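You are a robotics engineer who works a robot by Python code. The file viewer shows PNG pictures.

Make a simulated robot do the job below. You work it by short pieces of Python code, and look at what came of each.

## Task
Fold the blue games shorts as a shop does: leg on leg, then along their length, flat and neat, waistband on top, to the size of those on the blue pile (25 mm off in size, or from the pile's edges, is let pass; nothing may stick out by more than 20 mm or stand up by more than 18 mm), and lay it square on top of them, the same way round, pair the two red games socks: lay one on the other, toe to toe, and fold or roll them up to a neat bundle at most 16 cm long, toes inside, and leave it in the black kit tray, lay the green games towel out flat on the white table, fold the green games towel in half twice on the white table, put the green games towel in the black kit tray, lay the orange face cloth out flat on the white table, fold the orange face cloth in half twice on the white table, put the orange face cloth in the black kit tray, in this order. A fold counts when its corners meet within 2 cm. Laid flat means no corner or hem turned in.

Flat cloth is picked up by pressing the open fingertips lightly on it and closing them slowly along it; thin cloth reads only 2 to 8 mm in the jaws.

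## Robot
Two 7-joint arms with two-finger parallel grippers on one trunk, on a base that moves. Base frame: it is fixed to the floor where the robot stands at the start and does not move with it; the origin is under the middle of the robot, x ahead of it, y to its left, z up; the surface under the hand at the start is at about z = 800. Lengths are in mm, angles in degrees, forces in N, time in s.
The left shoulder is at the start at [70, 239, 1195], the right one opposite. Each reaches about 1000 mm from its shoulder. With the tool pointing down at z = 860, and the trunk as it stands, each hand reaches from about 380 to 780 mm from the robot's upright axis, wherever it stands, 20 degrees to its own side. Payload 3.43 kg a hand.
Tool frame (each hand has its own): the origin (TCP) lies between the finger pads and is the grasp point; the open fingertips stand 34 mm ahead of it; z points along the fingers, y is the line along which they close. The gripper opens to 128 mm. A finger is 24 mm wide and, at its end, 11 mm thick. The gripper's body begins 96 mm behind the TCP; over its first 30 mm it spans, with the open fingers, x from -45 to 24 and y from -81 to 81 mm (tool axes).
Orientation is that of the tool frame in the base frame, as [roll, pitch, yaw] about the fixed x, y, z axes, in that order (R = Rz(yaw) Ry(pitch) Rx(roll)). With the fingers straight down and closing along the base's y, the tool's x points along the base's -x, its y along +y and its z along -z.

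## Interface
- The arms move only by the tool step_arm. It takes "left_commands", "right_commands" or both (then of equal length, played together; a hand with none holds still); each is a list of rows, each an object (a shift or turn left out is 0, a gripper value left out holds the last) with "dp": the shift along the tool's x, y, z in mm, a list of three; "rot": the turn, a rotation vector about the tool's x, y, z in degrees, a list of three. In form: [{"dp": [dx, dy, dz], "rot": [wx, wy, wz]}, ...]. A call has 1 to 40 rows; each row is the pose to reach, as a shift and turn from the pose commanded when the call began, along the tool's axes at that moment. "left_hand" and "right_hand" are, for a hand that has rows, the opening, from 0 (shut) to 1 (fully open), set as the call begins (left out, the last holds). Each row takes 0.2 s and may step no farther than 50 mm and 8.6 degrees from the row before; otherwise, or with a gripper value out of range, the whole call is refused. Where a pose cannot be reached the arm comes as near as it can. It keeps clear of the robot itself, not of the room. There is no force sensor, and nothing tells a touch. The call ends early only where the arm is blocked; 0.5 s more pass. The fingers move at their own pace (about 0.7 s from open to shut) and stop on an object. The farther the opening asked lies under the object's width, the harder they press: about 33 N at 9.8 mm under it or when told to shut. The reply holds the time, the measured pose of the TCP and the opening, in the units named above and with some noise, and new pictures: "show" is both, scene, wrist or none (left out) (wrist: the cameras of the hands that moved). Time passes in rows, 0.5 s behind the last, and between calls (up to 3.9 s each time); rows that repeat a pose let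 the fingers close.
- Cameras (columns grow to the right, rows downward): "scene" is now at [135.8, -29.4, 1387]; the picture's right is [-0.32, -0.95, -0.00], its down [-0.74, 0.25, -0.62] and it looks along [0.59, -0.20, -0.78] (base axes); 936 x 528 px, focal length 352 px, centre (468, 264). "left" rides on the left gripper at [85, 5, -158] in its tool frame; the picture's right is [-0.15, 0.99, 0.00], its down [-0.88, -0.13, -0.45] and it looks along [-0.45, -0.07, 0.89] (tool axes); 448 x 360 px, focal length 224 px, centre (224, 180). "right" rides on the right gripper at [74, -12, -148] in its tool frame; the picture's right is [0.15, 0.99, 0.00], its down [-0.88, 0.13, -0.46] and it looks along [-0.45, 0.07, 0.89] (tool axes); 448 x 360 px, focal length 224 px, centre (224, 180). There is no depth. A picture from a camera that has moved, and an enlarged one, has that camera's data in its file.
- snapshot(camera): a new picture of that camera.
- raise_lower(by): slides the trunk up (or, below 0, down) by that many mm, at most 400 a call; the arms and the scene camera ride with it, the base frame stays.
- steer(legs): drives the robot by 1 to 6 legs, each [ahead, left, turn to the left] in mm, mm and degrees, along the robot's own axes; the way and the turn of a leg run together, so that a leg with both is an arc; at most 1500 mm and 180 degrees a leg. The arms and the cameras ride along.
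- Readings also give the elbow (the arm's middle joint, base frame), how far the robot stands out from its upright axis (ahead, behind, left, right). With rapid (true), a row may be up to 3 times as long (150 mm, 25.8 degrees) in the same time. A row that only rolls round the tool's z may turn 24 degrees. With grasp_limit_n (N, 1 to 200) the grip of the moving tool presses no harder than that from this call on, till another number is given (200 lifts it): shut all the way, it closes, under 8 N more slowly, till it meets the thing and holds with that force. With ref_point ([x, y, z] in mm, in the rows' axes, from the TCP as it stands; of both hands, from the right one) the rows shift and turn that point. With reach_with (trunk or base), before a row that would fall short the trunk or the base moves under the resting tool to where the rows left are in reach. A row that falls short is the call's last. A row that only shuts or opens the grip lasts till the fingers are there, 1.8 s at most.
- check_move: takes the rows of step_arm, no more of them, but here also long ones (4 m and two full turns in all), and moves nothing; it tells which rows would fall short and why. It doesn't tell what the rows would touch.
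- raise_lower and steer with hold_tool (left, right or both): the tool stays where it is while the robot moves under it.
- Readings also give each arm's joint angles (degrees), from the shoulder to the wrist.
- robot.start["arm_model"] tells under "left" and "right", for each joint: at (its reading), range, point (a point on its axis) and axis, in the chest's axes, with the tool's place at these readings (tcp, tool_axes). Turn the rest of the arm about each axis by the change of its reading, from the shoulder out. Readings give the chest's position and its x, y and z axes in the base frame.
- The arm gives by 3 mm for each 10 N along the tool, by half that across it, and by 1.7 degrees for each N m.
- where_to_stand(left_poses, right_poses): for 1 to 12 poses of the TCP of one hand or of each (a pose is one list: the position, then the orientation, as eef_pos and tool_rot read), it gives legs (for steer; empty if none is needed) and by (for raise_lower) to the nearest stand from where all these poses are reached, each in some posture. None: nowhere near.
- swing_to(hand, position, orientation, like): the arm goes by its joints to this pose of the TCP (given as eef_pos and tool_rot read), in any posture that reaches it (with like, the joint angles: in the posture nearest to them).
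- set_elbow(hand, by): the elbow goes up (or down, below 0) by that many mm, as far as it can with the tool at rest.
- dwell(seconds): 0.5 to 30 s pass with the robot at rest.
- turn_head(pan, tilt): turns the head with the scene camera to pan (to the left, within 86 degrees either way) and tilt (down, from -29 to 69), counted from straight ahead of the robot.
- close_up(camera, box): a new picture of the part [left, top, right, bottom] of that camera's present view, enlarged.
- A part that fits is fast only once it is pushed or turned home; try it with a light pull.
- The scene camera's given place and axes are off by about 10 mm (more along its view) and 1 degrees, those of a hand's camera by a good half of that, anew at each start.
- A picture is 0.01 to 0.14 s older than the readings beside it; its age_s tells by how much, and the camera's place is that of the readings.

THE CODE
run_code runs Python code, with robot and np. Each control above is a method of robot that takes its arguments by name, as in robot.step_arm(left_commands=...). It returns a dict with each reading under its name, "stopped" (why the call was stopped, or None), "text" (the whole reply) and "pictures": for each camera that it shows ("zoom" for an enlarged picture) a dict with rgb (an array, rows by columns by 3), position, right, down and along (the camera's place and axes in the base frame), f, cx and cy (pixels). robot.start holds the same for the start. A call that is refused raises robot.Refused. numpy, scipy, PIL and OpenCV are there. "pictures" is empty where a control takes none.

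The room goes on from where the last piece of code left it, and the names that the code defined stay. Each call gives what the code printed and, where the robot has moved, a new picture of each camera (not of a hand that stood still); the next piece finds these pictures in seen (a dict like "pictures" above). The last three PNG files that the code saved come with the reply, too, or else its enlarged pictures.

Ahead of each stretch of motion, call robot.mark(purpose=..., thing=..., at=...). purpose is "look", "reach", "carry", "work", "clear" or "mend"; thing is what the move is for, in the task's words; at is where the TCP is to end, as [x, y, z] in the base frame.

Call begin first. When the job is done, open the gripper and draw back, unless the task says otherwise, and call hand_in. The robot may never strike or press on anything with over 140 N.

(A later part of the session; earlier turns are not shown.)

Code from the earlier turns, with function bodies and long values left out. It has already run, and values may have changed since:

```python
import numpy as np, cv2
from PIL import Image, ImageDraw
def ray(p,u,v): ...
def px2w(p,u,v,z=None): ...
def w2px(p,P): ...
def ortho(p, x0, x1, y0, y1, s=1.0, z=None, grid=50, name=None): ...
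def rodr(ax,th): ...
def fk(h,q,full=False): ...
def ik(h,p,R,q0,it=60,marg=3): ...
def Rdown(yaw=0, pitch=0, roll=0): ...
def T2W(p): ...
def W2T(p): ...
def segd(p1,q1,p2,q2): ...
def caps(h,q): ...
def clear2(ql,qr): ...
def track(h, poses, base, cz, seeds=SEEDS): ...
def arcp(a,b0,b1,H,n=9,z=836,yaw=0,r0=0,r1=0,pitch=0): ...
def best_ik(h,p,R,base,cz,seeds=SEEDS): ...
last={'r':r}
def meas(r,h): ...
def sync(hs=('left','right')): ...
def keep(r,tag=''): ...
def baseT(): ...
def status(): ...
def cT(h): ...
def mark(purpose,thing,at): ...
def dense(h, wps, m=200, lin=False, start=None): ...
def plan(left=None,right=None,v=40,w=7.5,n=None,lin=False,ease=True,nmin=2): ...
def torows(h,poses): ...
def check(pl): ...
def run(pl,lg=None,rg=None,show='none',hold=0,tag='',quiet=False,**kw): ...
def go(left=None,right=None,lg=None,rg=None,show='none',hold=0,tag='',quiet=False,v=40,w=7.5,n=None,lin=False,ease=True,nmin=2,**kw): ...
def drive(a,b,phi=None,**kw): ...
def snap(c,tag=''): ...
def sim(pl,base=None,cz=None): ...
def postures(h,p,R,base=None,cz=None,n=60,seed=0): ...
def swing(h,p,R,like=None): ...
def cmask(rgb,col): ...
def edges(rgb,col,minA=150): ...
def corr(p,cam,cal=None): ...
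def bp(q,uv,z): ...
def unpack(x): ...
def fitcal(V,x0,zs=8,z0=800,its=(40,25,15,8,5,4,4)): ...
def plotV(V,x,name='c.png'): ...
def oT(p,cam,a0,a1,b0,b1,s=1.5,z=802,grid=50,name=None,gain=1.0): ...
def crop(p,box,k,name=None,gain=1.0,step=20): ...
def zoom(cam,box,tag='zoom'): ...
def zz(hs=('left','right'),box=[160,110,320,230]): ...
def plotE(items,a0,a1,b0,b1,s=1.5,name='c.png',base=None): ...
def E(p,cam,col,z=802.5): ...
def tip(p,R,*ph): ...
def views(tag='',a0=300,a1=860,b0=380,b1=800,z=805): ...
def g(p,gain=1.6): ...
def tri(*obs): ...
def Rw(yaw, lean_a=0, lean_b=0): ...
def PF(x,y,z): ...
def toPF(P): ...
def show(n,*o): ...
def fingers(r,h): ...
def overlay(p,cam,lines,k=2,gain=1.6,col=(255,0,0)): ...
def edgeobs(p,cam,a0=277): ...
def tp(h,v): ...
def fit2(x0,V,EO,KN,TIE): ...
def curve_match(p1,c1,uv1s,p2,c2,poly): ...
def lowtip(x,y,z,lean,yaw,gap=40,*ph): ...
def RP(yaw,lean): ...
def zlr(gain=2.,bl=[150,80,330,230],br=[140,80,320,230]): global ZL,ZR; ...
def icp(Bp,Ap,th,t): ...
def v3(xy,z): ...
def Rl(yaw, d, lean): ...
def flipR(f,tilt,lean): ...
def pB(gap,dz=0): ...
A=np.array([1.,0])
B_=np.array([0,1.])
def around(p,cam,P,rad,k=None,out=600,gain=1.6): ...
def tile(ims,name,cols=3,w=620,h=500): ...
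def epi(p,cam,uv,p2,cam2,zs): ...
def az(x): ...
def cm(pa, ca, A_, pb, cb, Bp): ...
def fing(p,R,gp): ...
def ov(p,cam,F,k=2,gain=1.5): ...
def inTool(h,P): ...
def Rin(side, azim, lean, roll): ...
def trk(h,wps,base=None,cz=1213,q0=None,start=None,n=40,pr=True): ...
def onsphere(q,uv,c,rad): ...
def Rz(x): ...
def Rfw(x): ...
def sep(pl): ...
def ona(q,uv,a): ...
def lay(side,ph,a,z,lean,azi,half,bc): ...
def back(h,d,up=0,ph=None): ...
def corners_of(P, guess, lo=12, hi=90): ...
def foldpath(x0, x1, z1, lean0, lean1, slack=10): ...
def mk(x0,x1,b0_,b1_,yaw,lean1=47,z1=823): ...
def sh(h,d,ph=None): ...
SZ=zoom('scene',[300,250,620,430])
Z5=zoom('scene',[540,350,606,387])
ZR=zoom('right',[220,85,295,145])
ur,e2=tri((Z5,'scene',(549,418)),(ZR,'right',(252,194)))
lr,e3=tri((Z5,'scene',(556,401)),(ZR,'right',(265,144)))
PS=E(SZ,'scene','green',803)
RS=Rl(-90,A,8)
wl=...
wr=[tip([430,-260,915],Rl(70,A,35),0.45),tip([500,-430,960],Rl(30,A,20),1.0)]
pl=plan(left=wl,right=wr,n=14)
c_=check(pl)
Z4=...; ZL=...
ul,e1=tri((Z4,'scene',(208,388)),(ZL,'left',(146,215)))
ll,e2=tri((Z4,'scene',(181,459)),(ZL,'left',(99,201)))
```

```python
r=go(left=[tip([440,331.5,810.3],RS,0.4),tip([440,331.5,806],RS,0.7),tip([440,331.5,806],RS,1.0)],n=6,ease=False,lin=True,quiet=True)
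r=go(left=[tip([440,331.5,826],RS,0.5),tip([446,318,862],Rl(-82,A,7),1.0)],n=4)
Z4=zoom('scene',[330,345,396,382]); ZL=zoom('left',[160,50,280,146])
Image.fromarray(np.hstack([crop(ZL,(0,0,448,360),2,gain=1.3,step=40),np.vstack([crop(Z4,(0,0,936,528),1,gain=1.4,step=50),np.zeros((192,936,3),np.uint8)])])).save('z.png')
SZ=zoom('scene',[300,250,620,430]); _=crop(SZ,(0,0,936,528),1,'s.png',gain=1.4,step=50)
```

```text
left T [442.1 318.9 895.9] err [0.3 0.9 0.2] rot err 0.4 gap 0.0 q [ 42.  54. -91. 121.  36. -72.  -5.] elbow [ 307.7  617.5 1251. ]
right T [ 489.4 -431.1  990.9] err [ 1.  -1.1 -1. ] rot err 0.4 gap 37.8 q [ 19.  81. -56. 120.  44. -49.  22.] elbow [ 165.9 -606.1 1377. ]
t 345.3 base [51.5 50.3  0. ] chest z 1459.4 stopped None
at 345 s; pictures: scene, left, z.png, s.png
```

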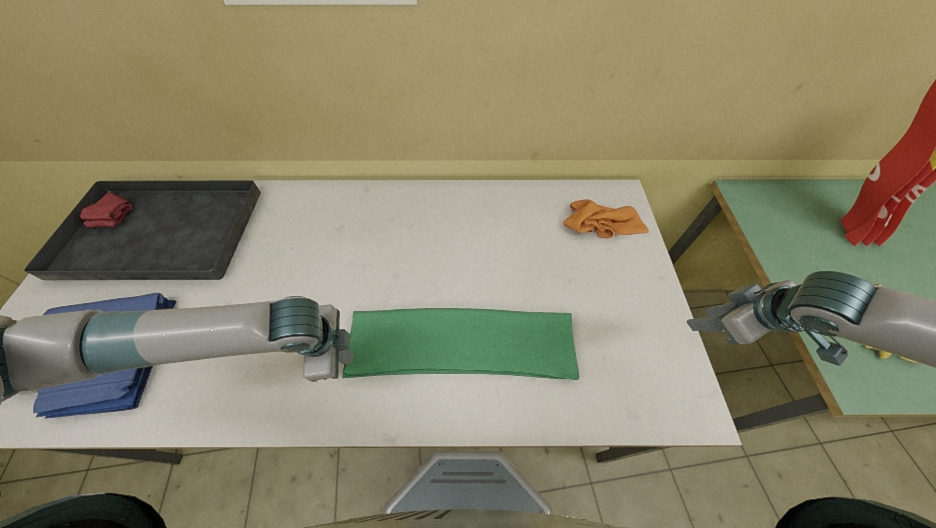

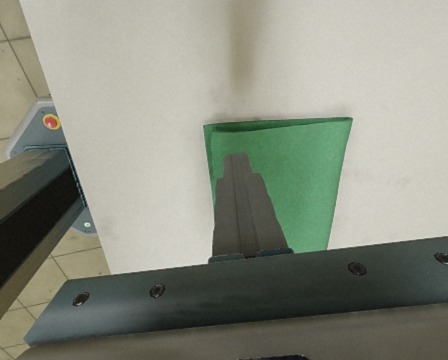

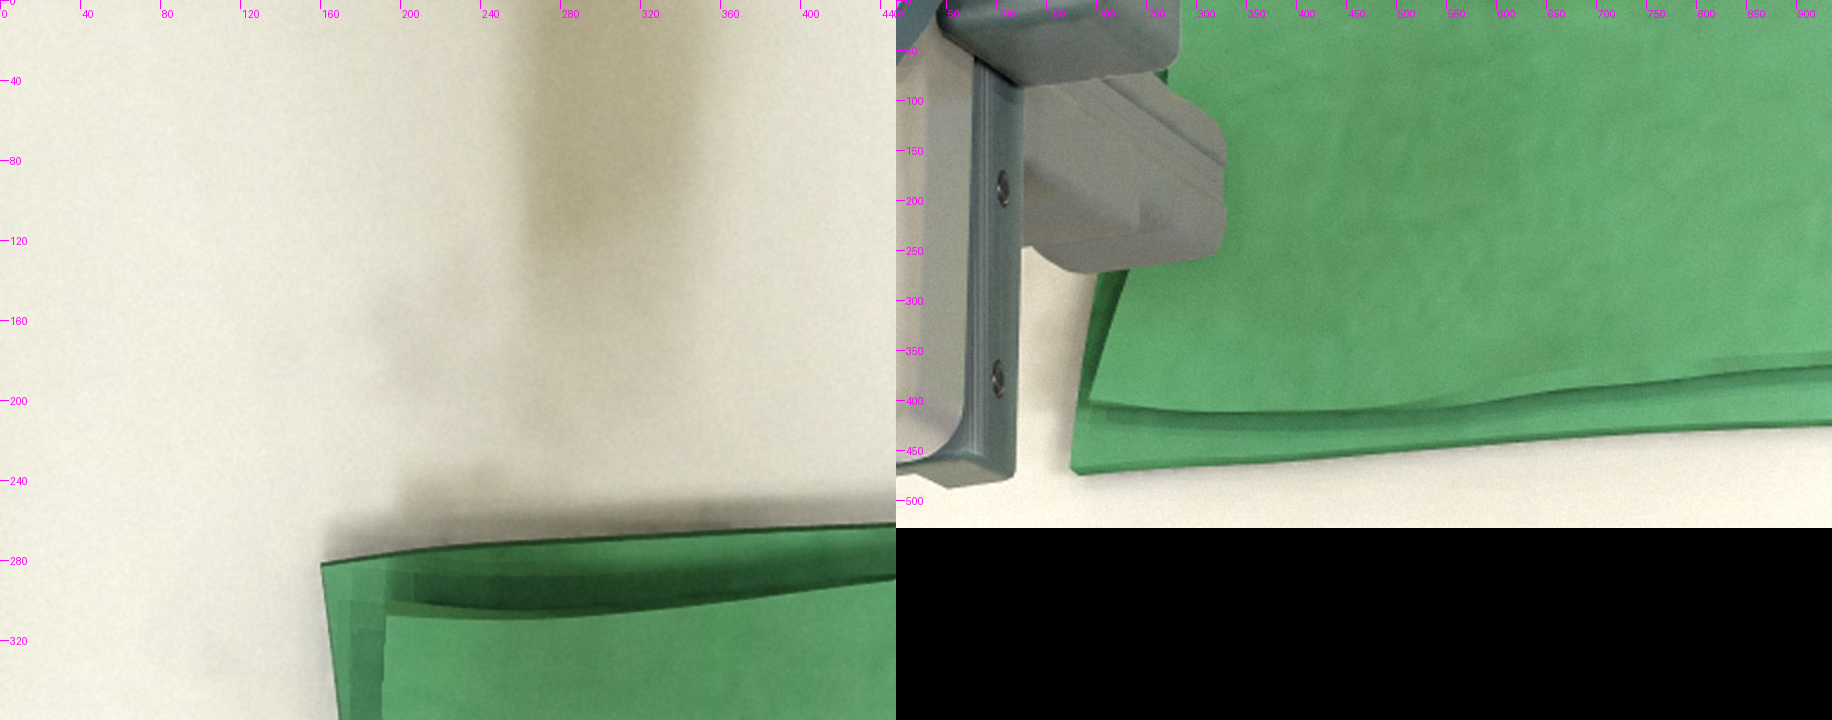

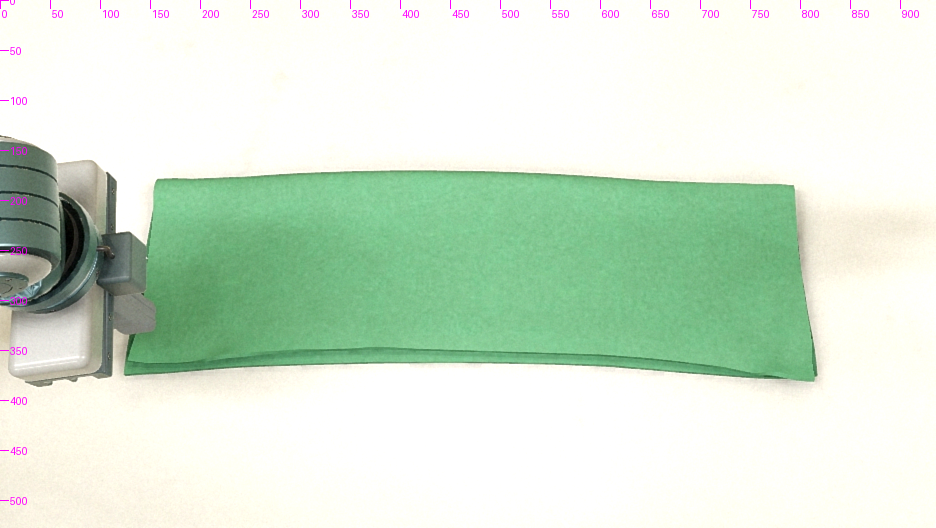

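```python
sync()
Rp=Rl(0,B_,7)
wl=[tip([480,80,890],Rl(-40,B_,3),0.5),tip([498,-160,872],Rl(-3,B_,6),0.88),tip([500,-195,842],Rp,1.0)]
pl=plan(left=wl,v=46,w=8); print(len(pl['left'])); sim(pl); c_=check(pl)
if 'every row' in c_['text']:
    mark('reach','green games towel (right end)',tip([500,-195,803],Rp)[0])
    r=run(pl,lg=44)
    ZL=zoom('left',[100,30,380,255]); _=crop(ZL,(0,0,448,360),2,'z.png',gain=1.3,step=40)
    Z4=zoom('scene',[325,300,475,385]); _=crop(Z4,(0,0,936,528),1,'s.png',gain=1.4,step=50)
    PS=E(SZ,'scene','green',803); PL=E(ZL,'left','green',802); PS2=E(Z4,'scene','green',803)
    plotE([(PS,(0,150,0)),(PS2,(0,0,0)),(PL,(0,0,255))],380,650,-260,400,2)
```

```text
18
left ik err 17.5 q end [ 47. -20. -90.  55.  47. -83.  79.]
clear [ 95.3 137.1]
left hand would fall short: row 16, 17, 18 (row 16: the arm would meet the robot's body; short by 13.0 mm and 1.0 degrees; the last pose is in reach with the trunk moved by -100.0 mm; with reach_with the robot looks for a place from which the rows are in reach)
at 345 s; pictures: scene
```

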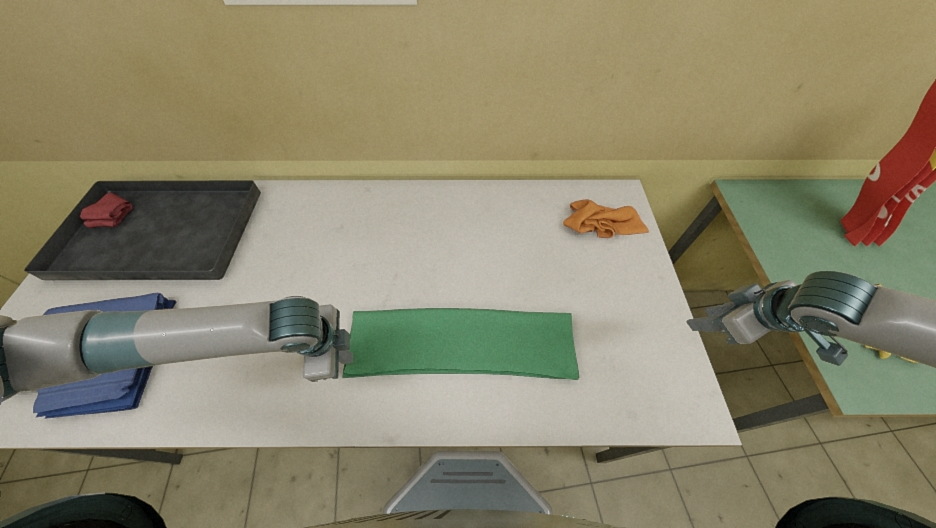

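```python
def fold2(b0_,b1_,a0_,a1_,lean1=45,z1=832,yaw=0,l0=7):
    return [tip([a0_+(a1_-a0_)*f,x,z+4*(1-f)*(f>0)+8*f*(f<1)],Rl(yaw,B_,l0+(-lean1-l0)*f)) for x,z,f in foldpath(b0_,b1_,z1,0,0)]
for cz in (1330,1280,1230):
    p0,R0=cT('left'); q0=track('left',[(p0+np.array([0,0,(cz-1459)*(1-i/10)]),R0) for i in range(11)],baseT(),cz,[last['r']['left_joint angles']])[1][-1]
    e_,qs=trk('left',wl+[tip([500,-195,803],Rp)],cz=cz,q0=q0,pr=False)
    e2,qs2=trk('left',fold2(-177,312,500,506),cz=cz,q0=qs[-1],start=tip([500,-177,803],Rp),pr=False)
    print(cz,round(e_,1),qs[-1].round(),round(e2,1),qs2.min(0).round(),qs2.max(0).round())
```

```text
1330 7.3 [ 56. -20. -90.  64.  55. -92.  85.] 0.5 [  18.  -19.  -90.   65.   56. -106.   14.] [ 65.  60. -41. 130. 101. -60.  97.]
1280 4.5 [ 61. -20. -90.  68.  61. -95.  88.] 0.5 [  18.  -18.  -90.   70.   61. -107.   20.] [ 70.  62. -38. 131. 101. -62. 100.]
1230 10.7 [ 67. -20. -90.  72.  67. -97.  92.] 0.5 [  21.  -18.  -90.   74.   68. -107.   25.] [ 77.  65. -36. 131. 103. -65. 102.]
at 345 s; pictures: none, as the robot has not moved
```

```python
mark('reach','green games towel (right end)',tip([500,-195,803],Rp)[0])
r=keep(robot.raise_lower(by=-190,hold_tool='both')); sync(); status()
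wl=[tip([485,80,890],Rl(-40,B_,3),0.5),tip([500,-160,872],Rl(-3,B_,6),0.88),tip([502,-195,842],Rp,1.0)]
pl=plan(left=wl,v=46,w=8); c_=check(pl)
pl2=plan(left=[w[:2] for w in wl]+[tip([502,-197,801],Rl(0,B_,8))],v=46,w=8); c2_=check(pl2)
```

```text
left T [441.8 318.8 896.7] err [0. 0. 0.] rot err 0.0 gap 0.0 q [ 59.  60. -83. 142.  57. -89.  -1.] elbow [ 329.6  647.  1149. ]
right T [ 488.9 -430.3  991.5] err [0. 0. 0.] rot err 0.0 gap 37.8 q [ 35.  94. -48. 132.  69. -63.  15.] elbow [ 132.  -615.8 1289. ]
t 348.6 base [51.5 50.3  0. ] chest z 1270.8 stopped None
every row is in reach
every row is in reach
at 349 s; pictures: scene
```

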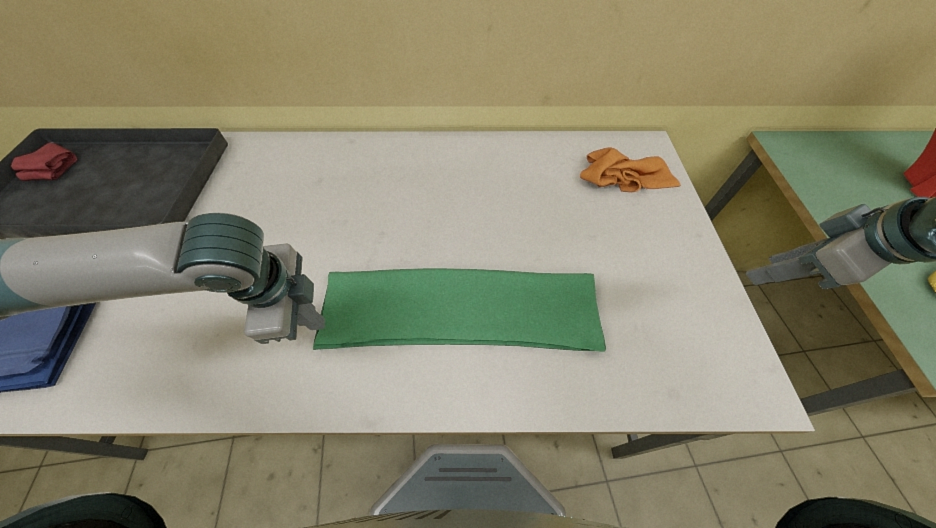

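```python
SZ=zoom('scene',[290,210,630,402]); PS=E(SZ,'scene','green',803)
r=run(pl,lg=44)
ZL=zoom('left',[100,30,380,255]); _=crop(ZL,(0,0,448,360),2,'z.png',gain=1.3,step=40)
Z4=zoom('scene',[295,262,465,358]); _=crop(Z4,(0,0,936,528),1,'s.png',gain=1.4,step=50)
PL=E(ZL,'left','green',802); PS2=E(Z4,'scene','green',803)
plotE([(PS,(0,150,0)),(PS2,(0,0,0)),(PL,(0,0,255))],380,650,-260,400,2)
```

```text
left T [ 502.3 -199.4  875.7] err [ 0.3 -0.2 -0. ] rot err 0.2 gap 44.3 q [ 68. -20. -91.  72.  69. -97.  92.] elbow [ 482.9  113.1 1124. ]
right T [ 488.8 -430.8  990.8] err [-0.1 -0.6 -0.7] rot err 0.0 gap 37.8 q [ 35.  94. -48. 133.  69. -63.  15.] elbow [ 132.  -615.8 1288. ]
t 352.9 base [51.5 50.4  0. ] chest z 1269.3 stopped None
at 353 s; pictures: scene, left, z.png, s.png, c.png
```

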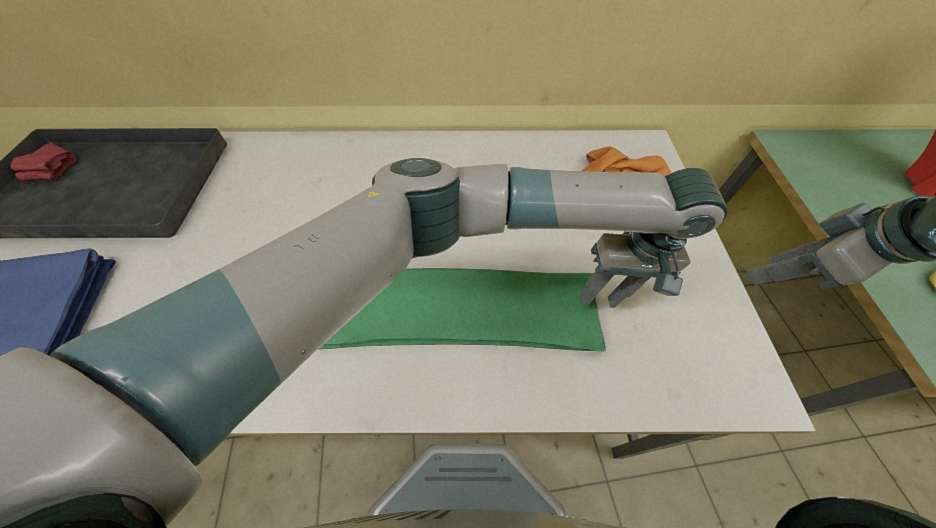

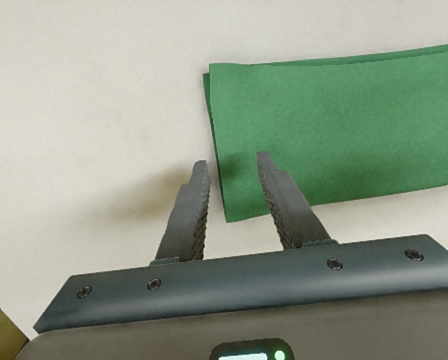

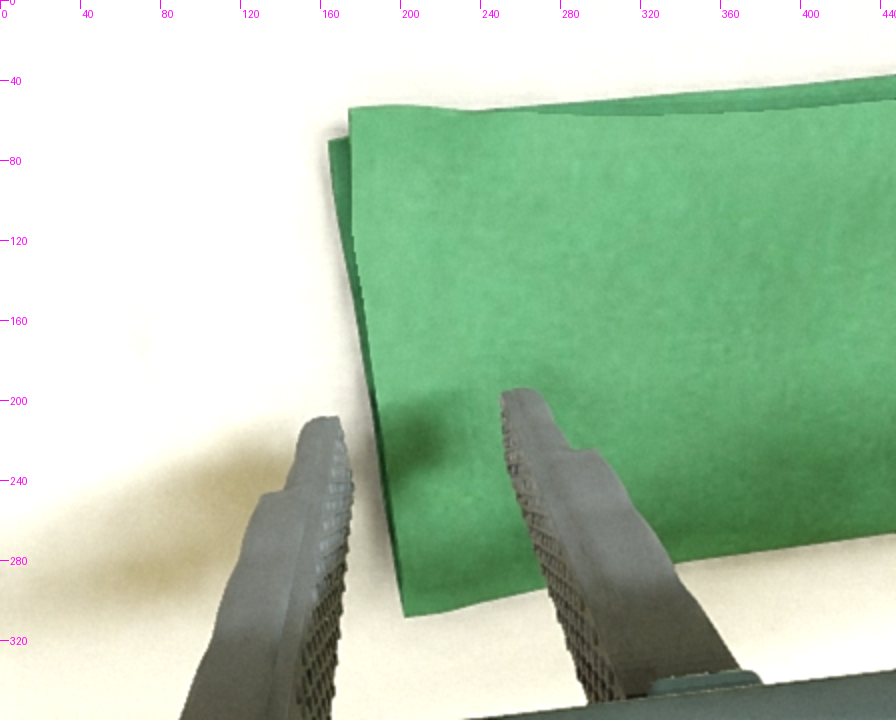

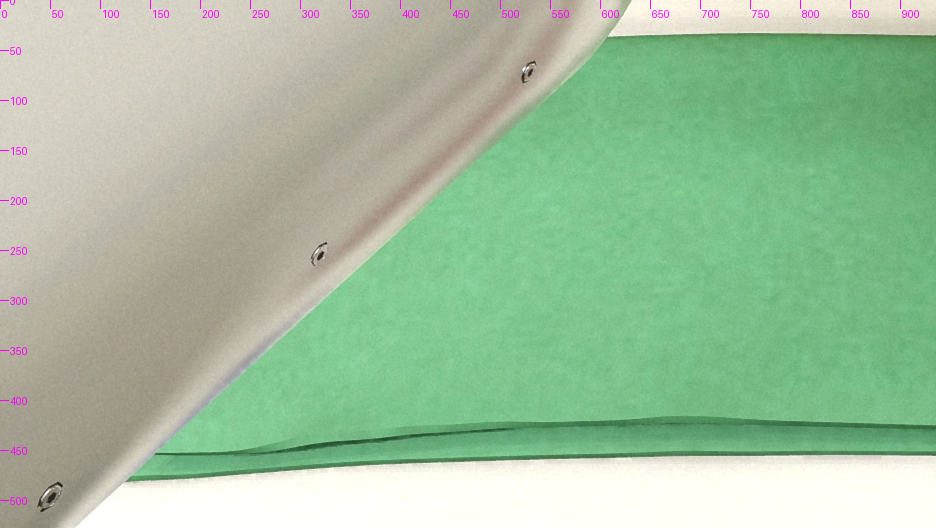

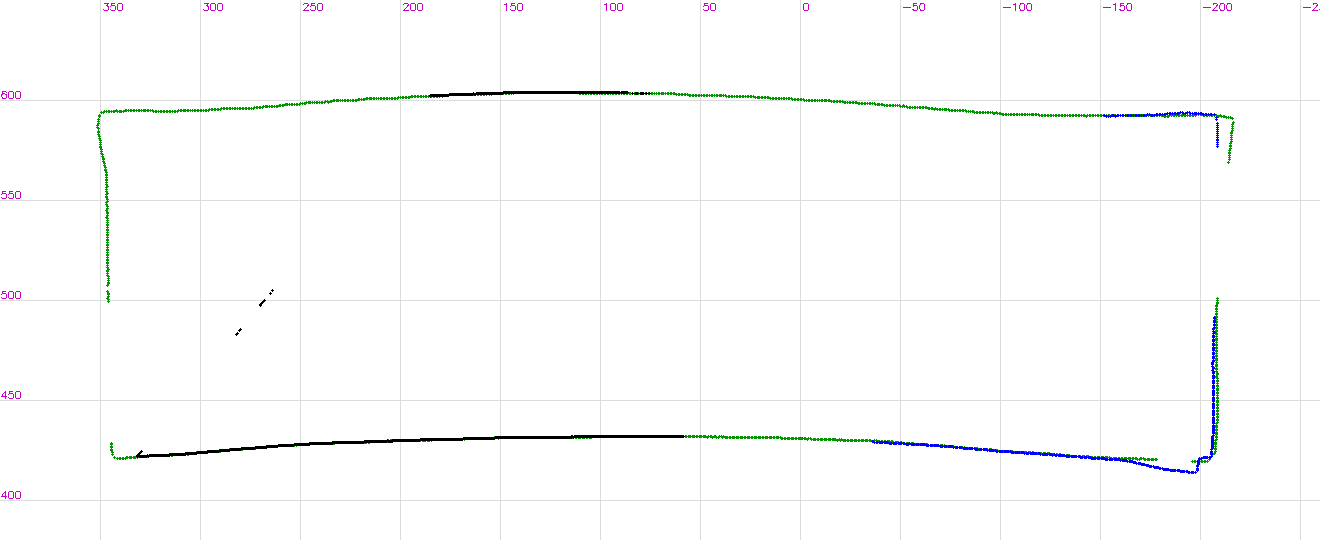

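```python
r=go(left=[tip([501,-195,815],Rp),tip([501,-195,802.5],Rp)],v=14)
n=10
pl={'left':[tip([501,-195+min(16.5,2.0*i+1),802.5+1.5*min(1,i/8)],Rp) for i in range(1,n+1)]}
r=run(pl,lg=0,grasp_limit_n=7)
ZL=zoom('left',[140,60,330,213]); _=crop(ZL,(0,0,448,360),2,'z.png',gain=1.3,step=40)
Z4=zoom('scene',[520,260,690,356]); _=crop(Z4,(0,0,936,528),1,'s.png',gain=1.4,step=50)
```

```text
left T [ 501.  -199.4  837.5] err [-0.  -0.3  1.3] rot err 0.2 gap 44.3 q [ 65. -20. -93.  69.  66. -94.  91.] elbow [ 473.   110.8 1104. ]
right T [ 488.7 -431.   990.9] err [-0.2 -0.8 -0.6] rot err 0.0 gap 37.8 q [ 35.  94. -48. 133.  69. -63.  15.] elbow [ 132.  -615.8 1288. ]
t 353.8 base [51.5 50.3  0. ] chest z 1269.4 stopped None
left T [ 501.2 -183.1  838.8] err [ 0.2 -0.5  1.1] rot err 0.4 gap 15.4 q [ 65. -18. -93.  73.  66. -94.  92.] elbow [ 480.5  128.4 1101. ]
right T [ 488.8 -430.7  990.9] err [-0.2 -0.4 -0.6] rot err 0.0 gap 37.8 q [ 35.  94. -48. 132.  69. -63.  15.] elbow [ 132.  -615.8 1288. ]
t 356.3 base [51.5 50.4  0. ] chest z 1269.4 stopped None
at 356 s; pictures: scene, left, z.png, s.png
```

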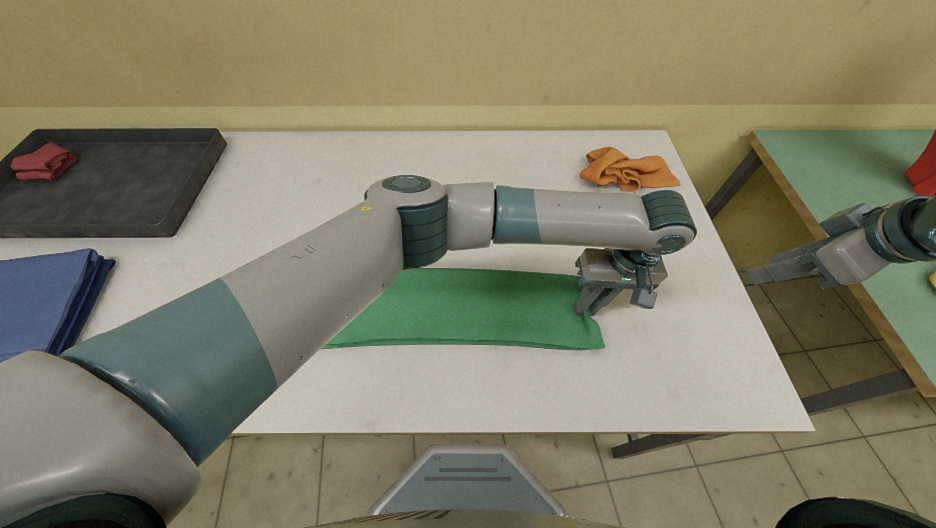

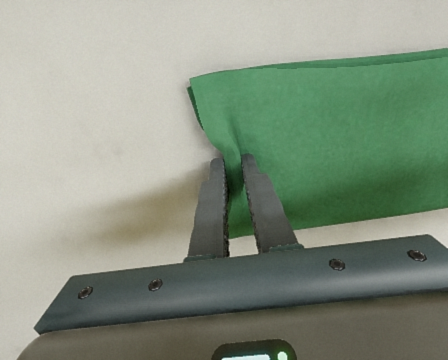

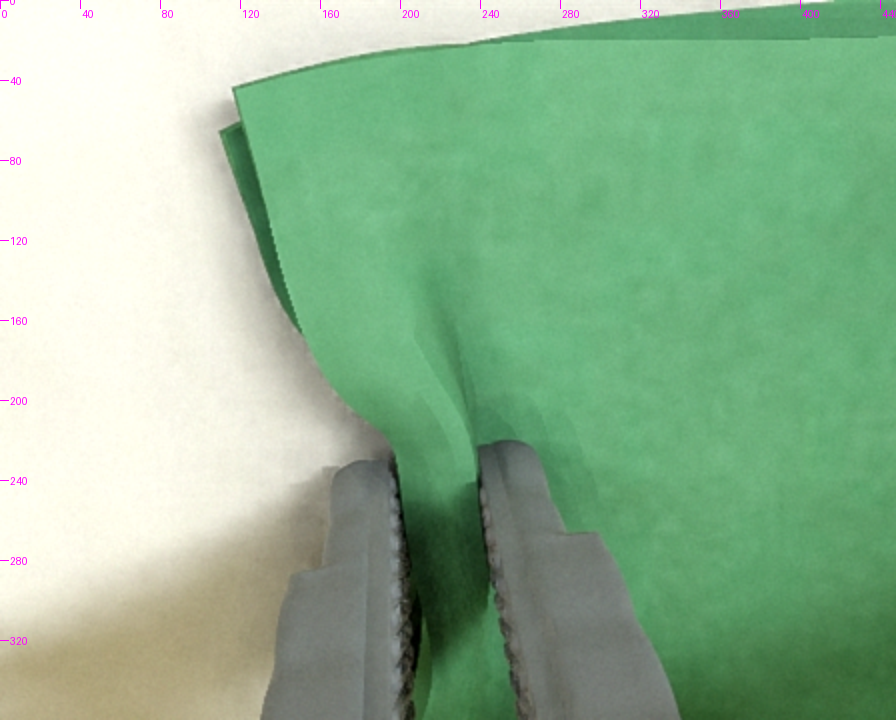

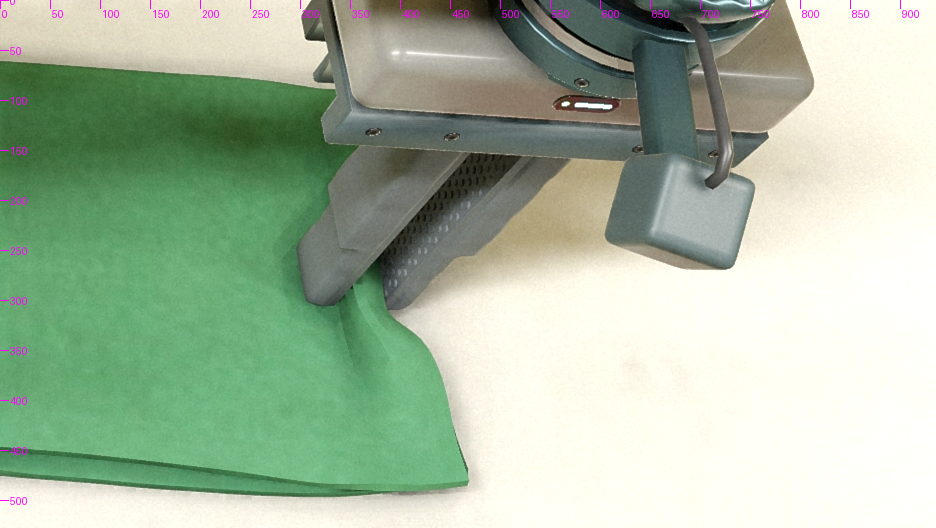

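```python
mark('work','green games towel (second fold)',tip([506,312,832],Rl(0,B_,-45))[0])
r=go(left=[tip([501,-178.5,804.2],Rp,0.4),tip([501,-175,825],Rp,0.7),tip([501,-163,868],Rl(0,B_,5),1.0)],n=7,ease=False,lg=0,grasp_limit_n=12)
ZL=zoom('left',[140,60,330,213]); _=crop(ZL,(0,0,448,360),2,'z.png',gain=1.3,step=40)
Z4=zoom('scene',[520,260,690,356]); _=crop(Z4,(0,0,936,528),1,'s.png',gain=1.4,step=50)
```

```text
left T [ 501.1 -165.9  901.9] err [0.1 0.  0. ] rot err 0.2 gap 13.8 q [ 70. -14. -88.  83.  70. -98.  96.] elbow [ 502.2  155.6 1128. ]
right T [ 488.8 -431.1  990.7] err [-0.1 -0.8 -0.8] rot err 0.0 gap 37.8 q [ 35.  94. -48. 132.  69. -63.  15.] elbow [ 132.  -615.8 1288. ]
t 358.3 base [51.5 50.3  0. ] chest z 1269.7 stopped None
at 358 s; pictures: scene, left, z.png, s.png
```

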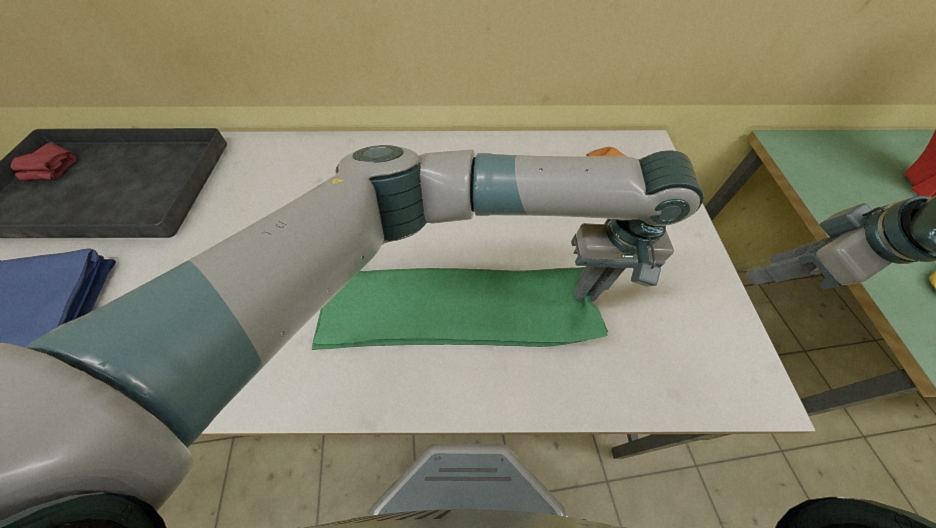

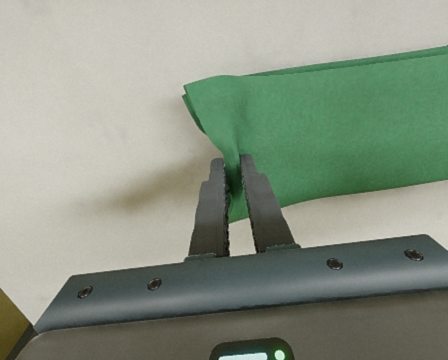

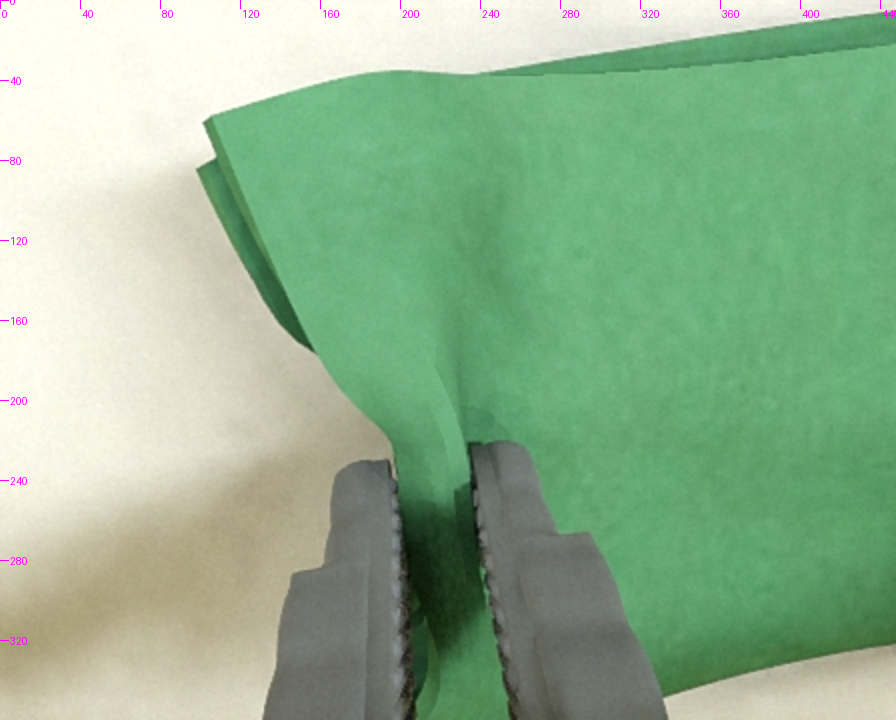

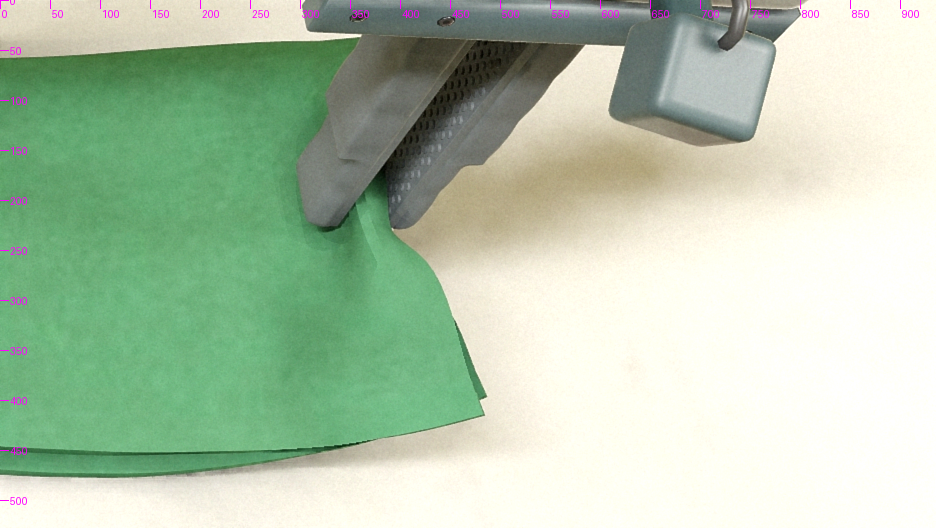

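```python
path=[(-85,985,0.2),(-5,1040,0.33),(70,1055,0.46),(165,992,0.68),(255,905,0.88),(305,838,1.0)]
wl=[tip([501+5*f,b_,z],Rl(0,B_,7-49*f)) for b_,z,f in path]
pl=plan(left=wl,v=36,w=6); print(len(pl['left'])); sim(pl); c_=check(pl)
if 'every row' in c_['text']:
    r=run(pl)
    ZL=zoom('left',[20,20,340,277]); _=crop(ZL,(0,0,448,360),2,'z.png',gain=1.3,step=40)
    SZ=zoom('scene',[285,250,495,368]); _=crop(SZ,(0,0,936,528),1,'s.png',gain=1.4,step=50)
```

```text
22
left ik err 0.3 q end [ 28.  66. -50. 111. 101. -58.  25.]
clear [107.4 181.8]
every row is in reach
left T [506.2 328.4 861.7] err [ 0.2  0.7 -1.6] rot err 0.2 gap 14.3 q [ 32.  68. -55. 112. 102. -55.  25.] elbow [ 236.   677.4 1119. ]
right T [ 488.8 -430.7  991.1] err [-0.2 -0.4 -0.4] rot err 0.1 gap 37.8 q [ 35.  94. -48. 132.  69. -63.  14.] elbow [ 131.  -616.2 1288. ]
t 363.3 base [51.5 50.3  0. ] chest z 1268.9 stopped None
at 363 s; pictures: scene, left, z.png, s.png
```

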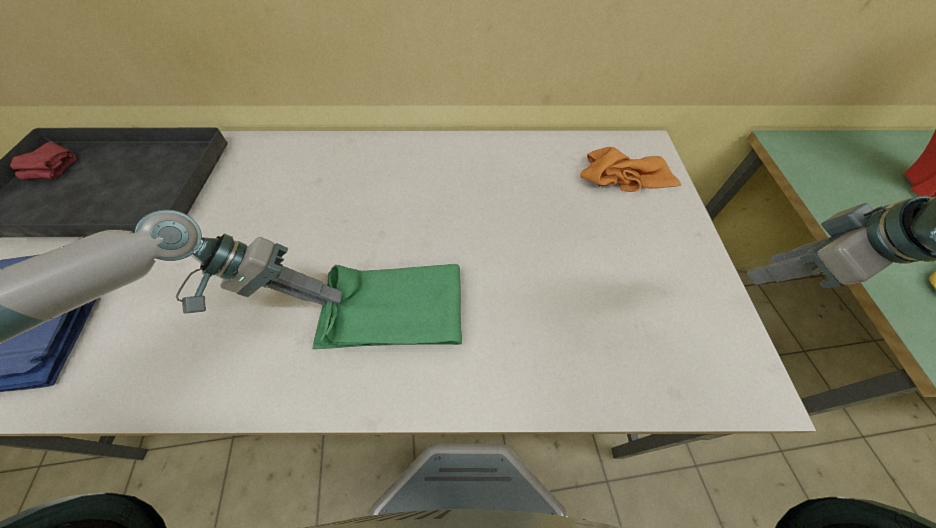

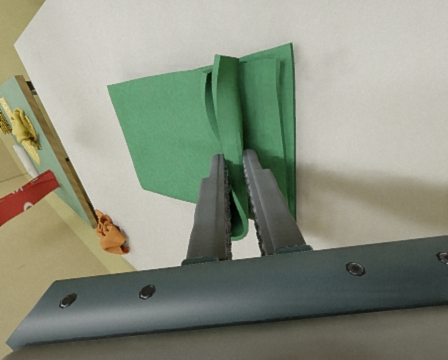

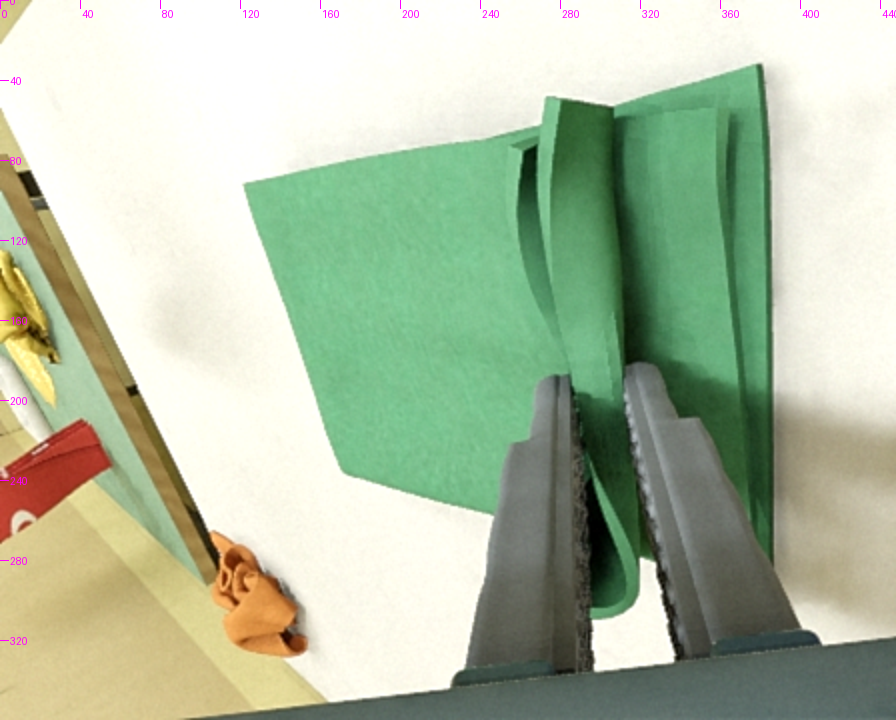

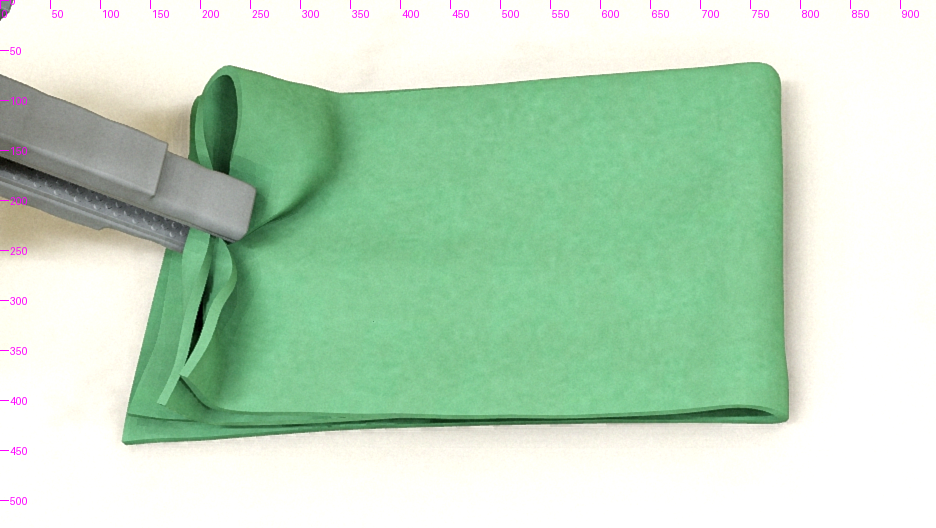

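```python
Z4=zoom('scene',[400,310,480,355]); _=crop(Z4,(0,0,936,528),1,'s.png',gain=1.4,step=50)
print('hinge near',tri((SZ,'scene',(787,412)),(ZL,'left',(123,93))),'hinge far',tri((SZ,'scene',(772,66)),(ZL,'left',(171,235))))
print('NL',tri((SZ,'scene',(123,441)),(ZL,'left',(380,33))),'FL',tri((SZ,'scene',(128,414)),(ZL,'left',(361,55))))
print('FR',tri((SZ,'scene',(162,403)),(ZL,'left',(276,49))),'NR',tri((SZ,'scene',(184,375)),(ZL,'left',(258,73))))
PS=E(SZ,'scene','green',803); m=PS[:,1]<75; print('hinge b (z803)',np.percentile(PS[m,1],[1,20,50]))
print('near hem of flap'); cm(SZ,'scene',[(220,410),(300,413),(450,415),(600,413),(700,406)],ZL,'left',[(123,93),(160,84),(200,76),(240,70),(270,63)])
```

```text
hinge near (array([429.8,  64.2, 820.8]), np.float64(0.2912404362225316)) hinge far (array([596.1,  73.4, 827.2]), np.float64(0.2420283021811956))
NL (array([421.7, 343.4, 803.6]), np.float64(0.5556220677017149)) FL (array([429.7, 338.9, 814.7]), np.float64(0.20730546709912553))
FR (array([421.8, 312.1, 846.6]), np.float64(0.6457108510484973)) NR (array([430.8, 303.4, 852.7]), np.float64(0.868033166395124))
hinge b (z803) [63.7 66.2 69.7]
near hem of flap
(220, 410) [([426.0, 294.0, 833.0], 0.7)]
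(300, 413) [([427.0, 264.0, 824.0], 0.0)]
(450, 415) [([427.0, 203.0, 823.0], 0.0)]
(600, 413) [([428.0, 141.0, 824.0], 0.0)]
(700, 406) [([429.0, 100.0, 828.0], 0.0)]
at 363 s; pictures: s.png
```

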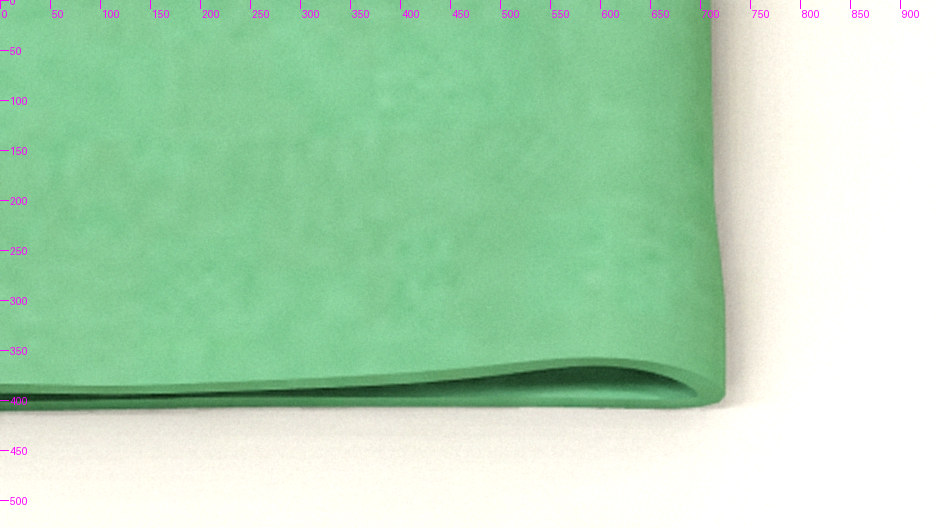

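```python
R42=cT('left')[1]
r=go(left=[tip([506,314,846],R42),tip([506,321,837],R42)],n=4)
ZL=zoom('left',[20,20,340,277]); _=crop(ZL,(0,0,448,360),2,'z.png',gain=1.3,step=40)
SZ=zoom('scene',[285,250,495,368]); _=crop(SZ,(0,0,936,528),1,'s.png',gain=1.4,step=50)
```

```text
left T [506.2 344.  861.2] err [ 0.2  0.2 -1.1] rot err 0.3 gap 14.3 q [ 31.  69. -54. 111. 104. -55.  22.] elbow [ 229.9  681.2 1125. ]
right T [ 488.6 -430.6  991.2] err [-0.3 -0.3 -0.3] rot err 0.1 gap 37.8 q [ 35.  94. -48. 132.  69. -63.  14.] elbow [ 131.  -616.2 1288. ]
t 364.4 base [51.5 50.3  0. ] chest z 1268.9 stopped None
at 364 s; pictures: scene, left, z.png, s.png
```

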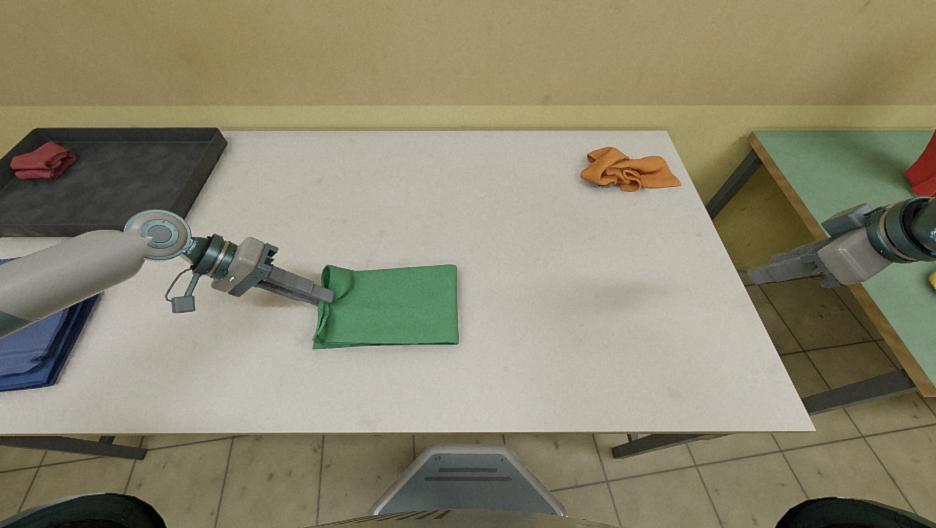

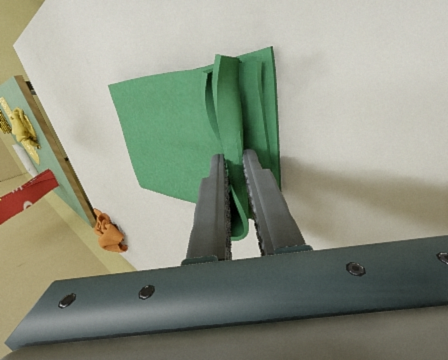

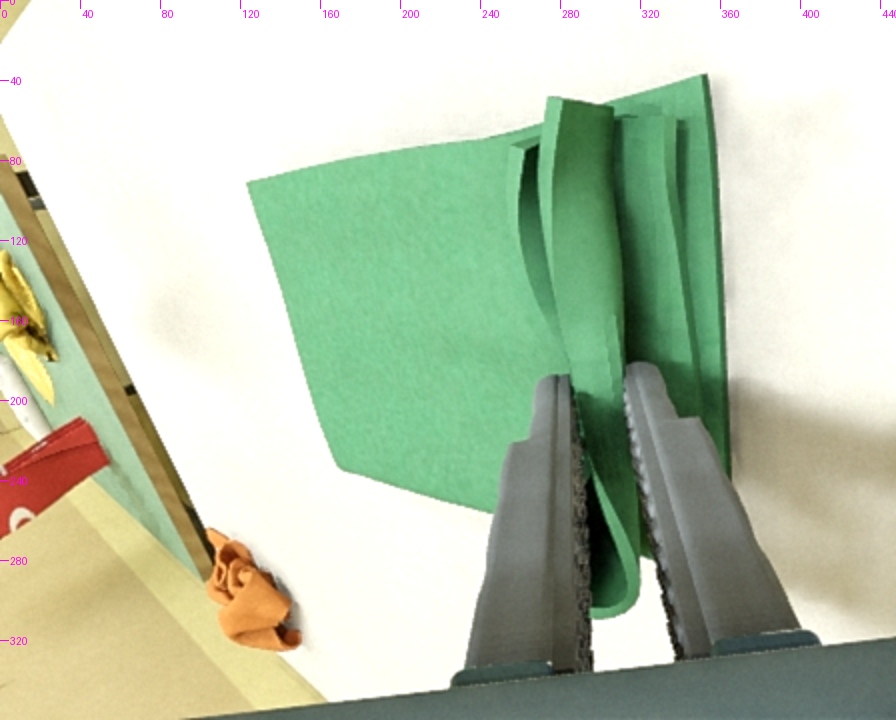

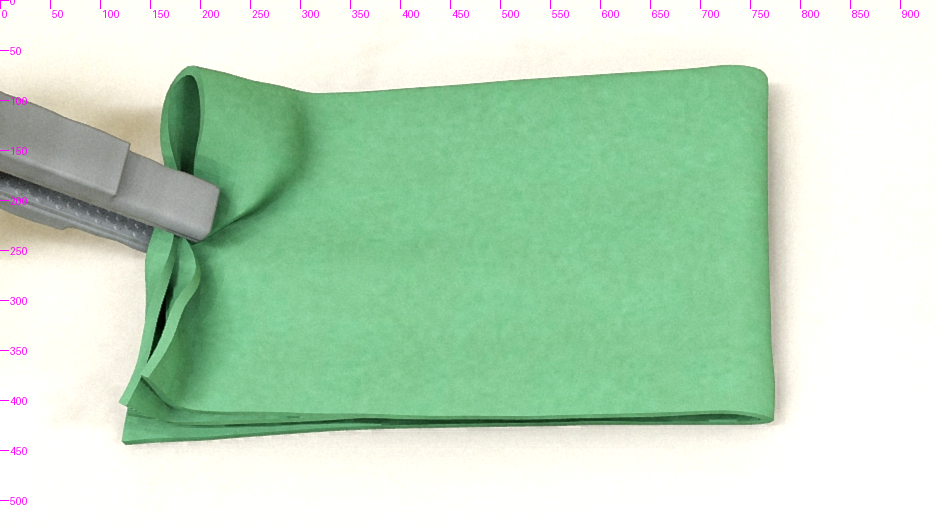

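```python
mark('clear','green games towel',back('left',65,0)[0])
r=go(left=[back('left',0,0,0.28),back('left',30,-10,0.65),back('left',65,-4,1.0)],n=7,lg=36)
ZL=zoom('left',[130,30,380,231]); _=crop(ZL,(0,0,448,360),2,'z.png',gain=1.3,step=40)
SZ=zoom('scene',[285,250,495,368]); _=crop(SZ,(0,0,936,528),1,'s.png',gain=1.4,step=50)
Z4=zoom('scene',[295,320,361,357]); _=crop(Z4,(0,0,936,528),1,'y.png',gain=1.4,step=50)
```

```text
left T [505.8 387.8 904.1] err [-0.2  0.6 -2.5] rot err 0.2 gap 36.2 q [ 32.  74. -51. 110. 112. -60.  17.] elbow [ 212.7  697.6 1161. ]
right T [ 488.6 -430.5  991.3] err [-0.3 -0.3 -0.2] rot err 0.1 gap 37.8 q [ 35.  94. -48. 132.  69. -63.  14.] elbow [ 131.  -616.2 1288. ]
t 366.5 base [51.5 50.3  0. ] chest z 1268.9 stopped None
at 367 s; pictures: scene, left, z.png, s.png, y.png
```

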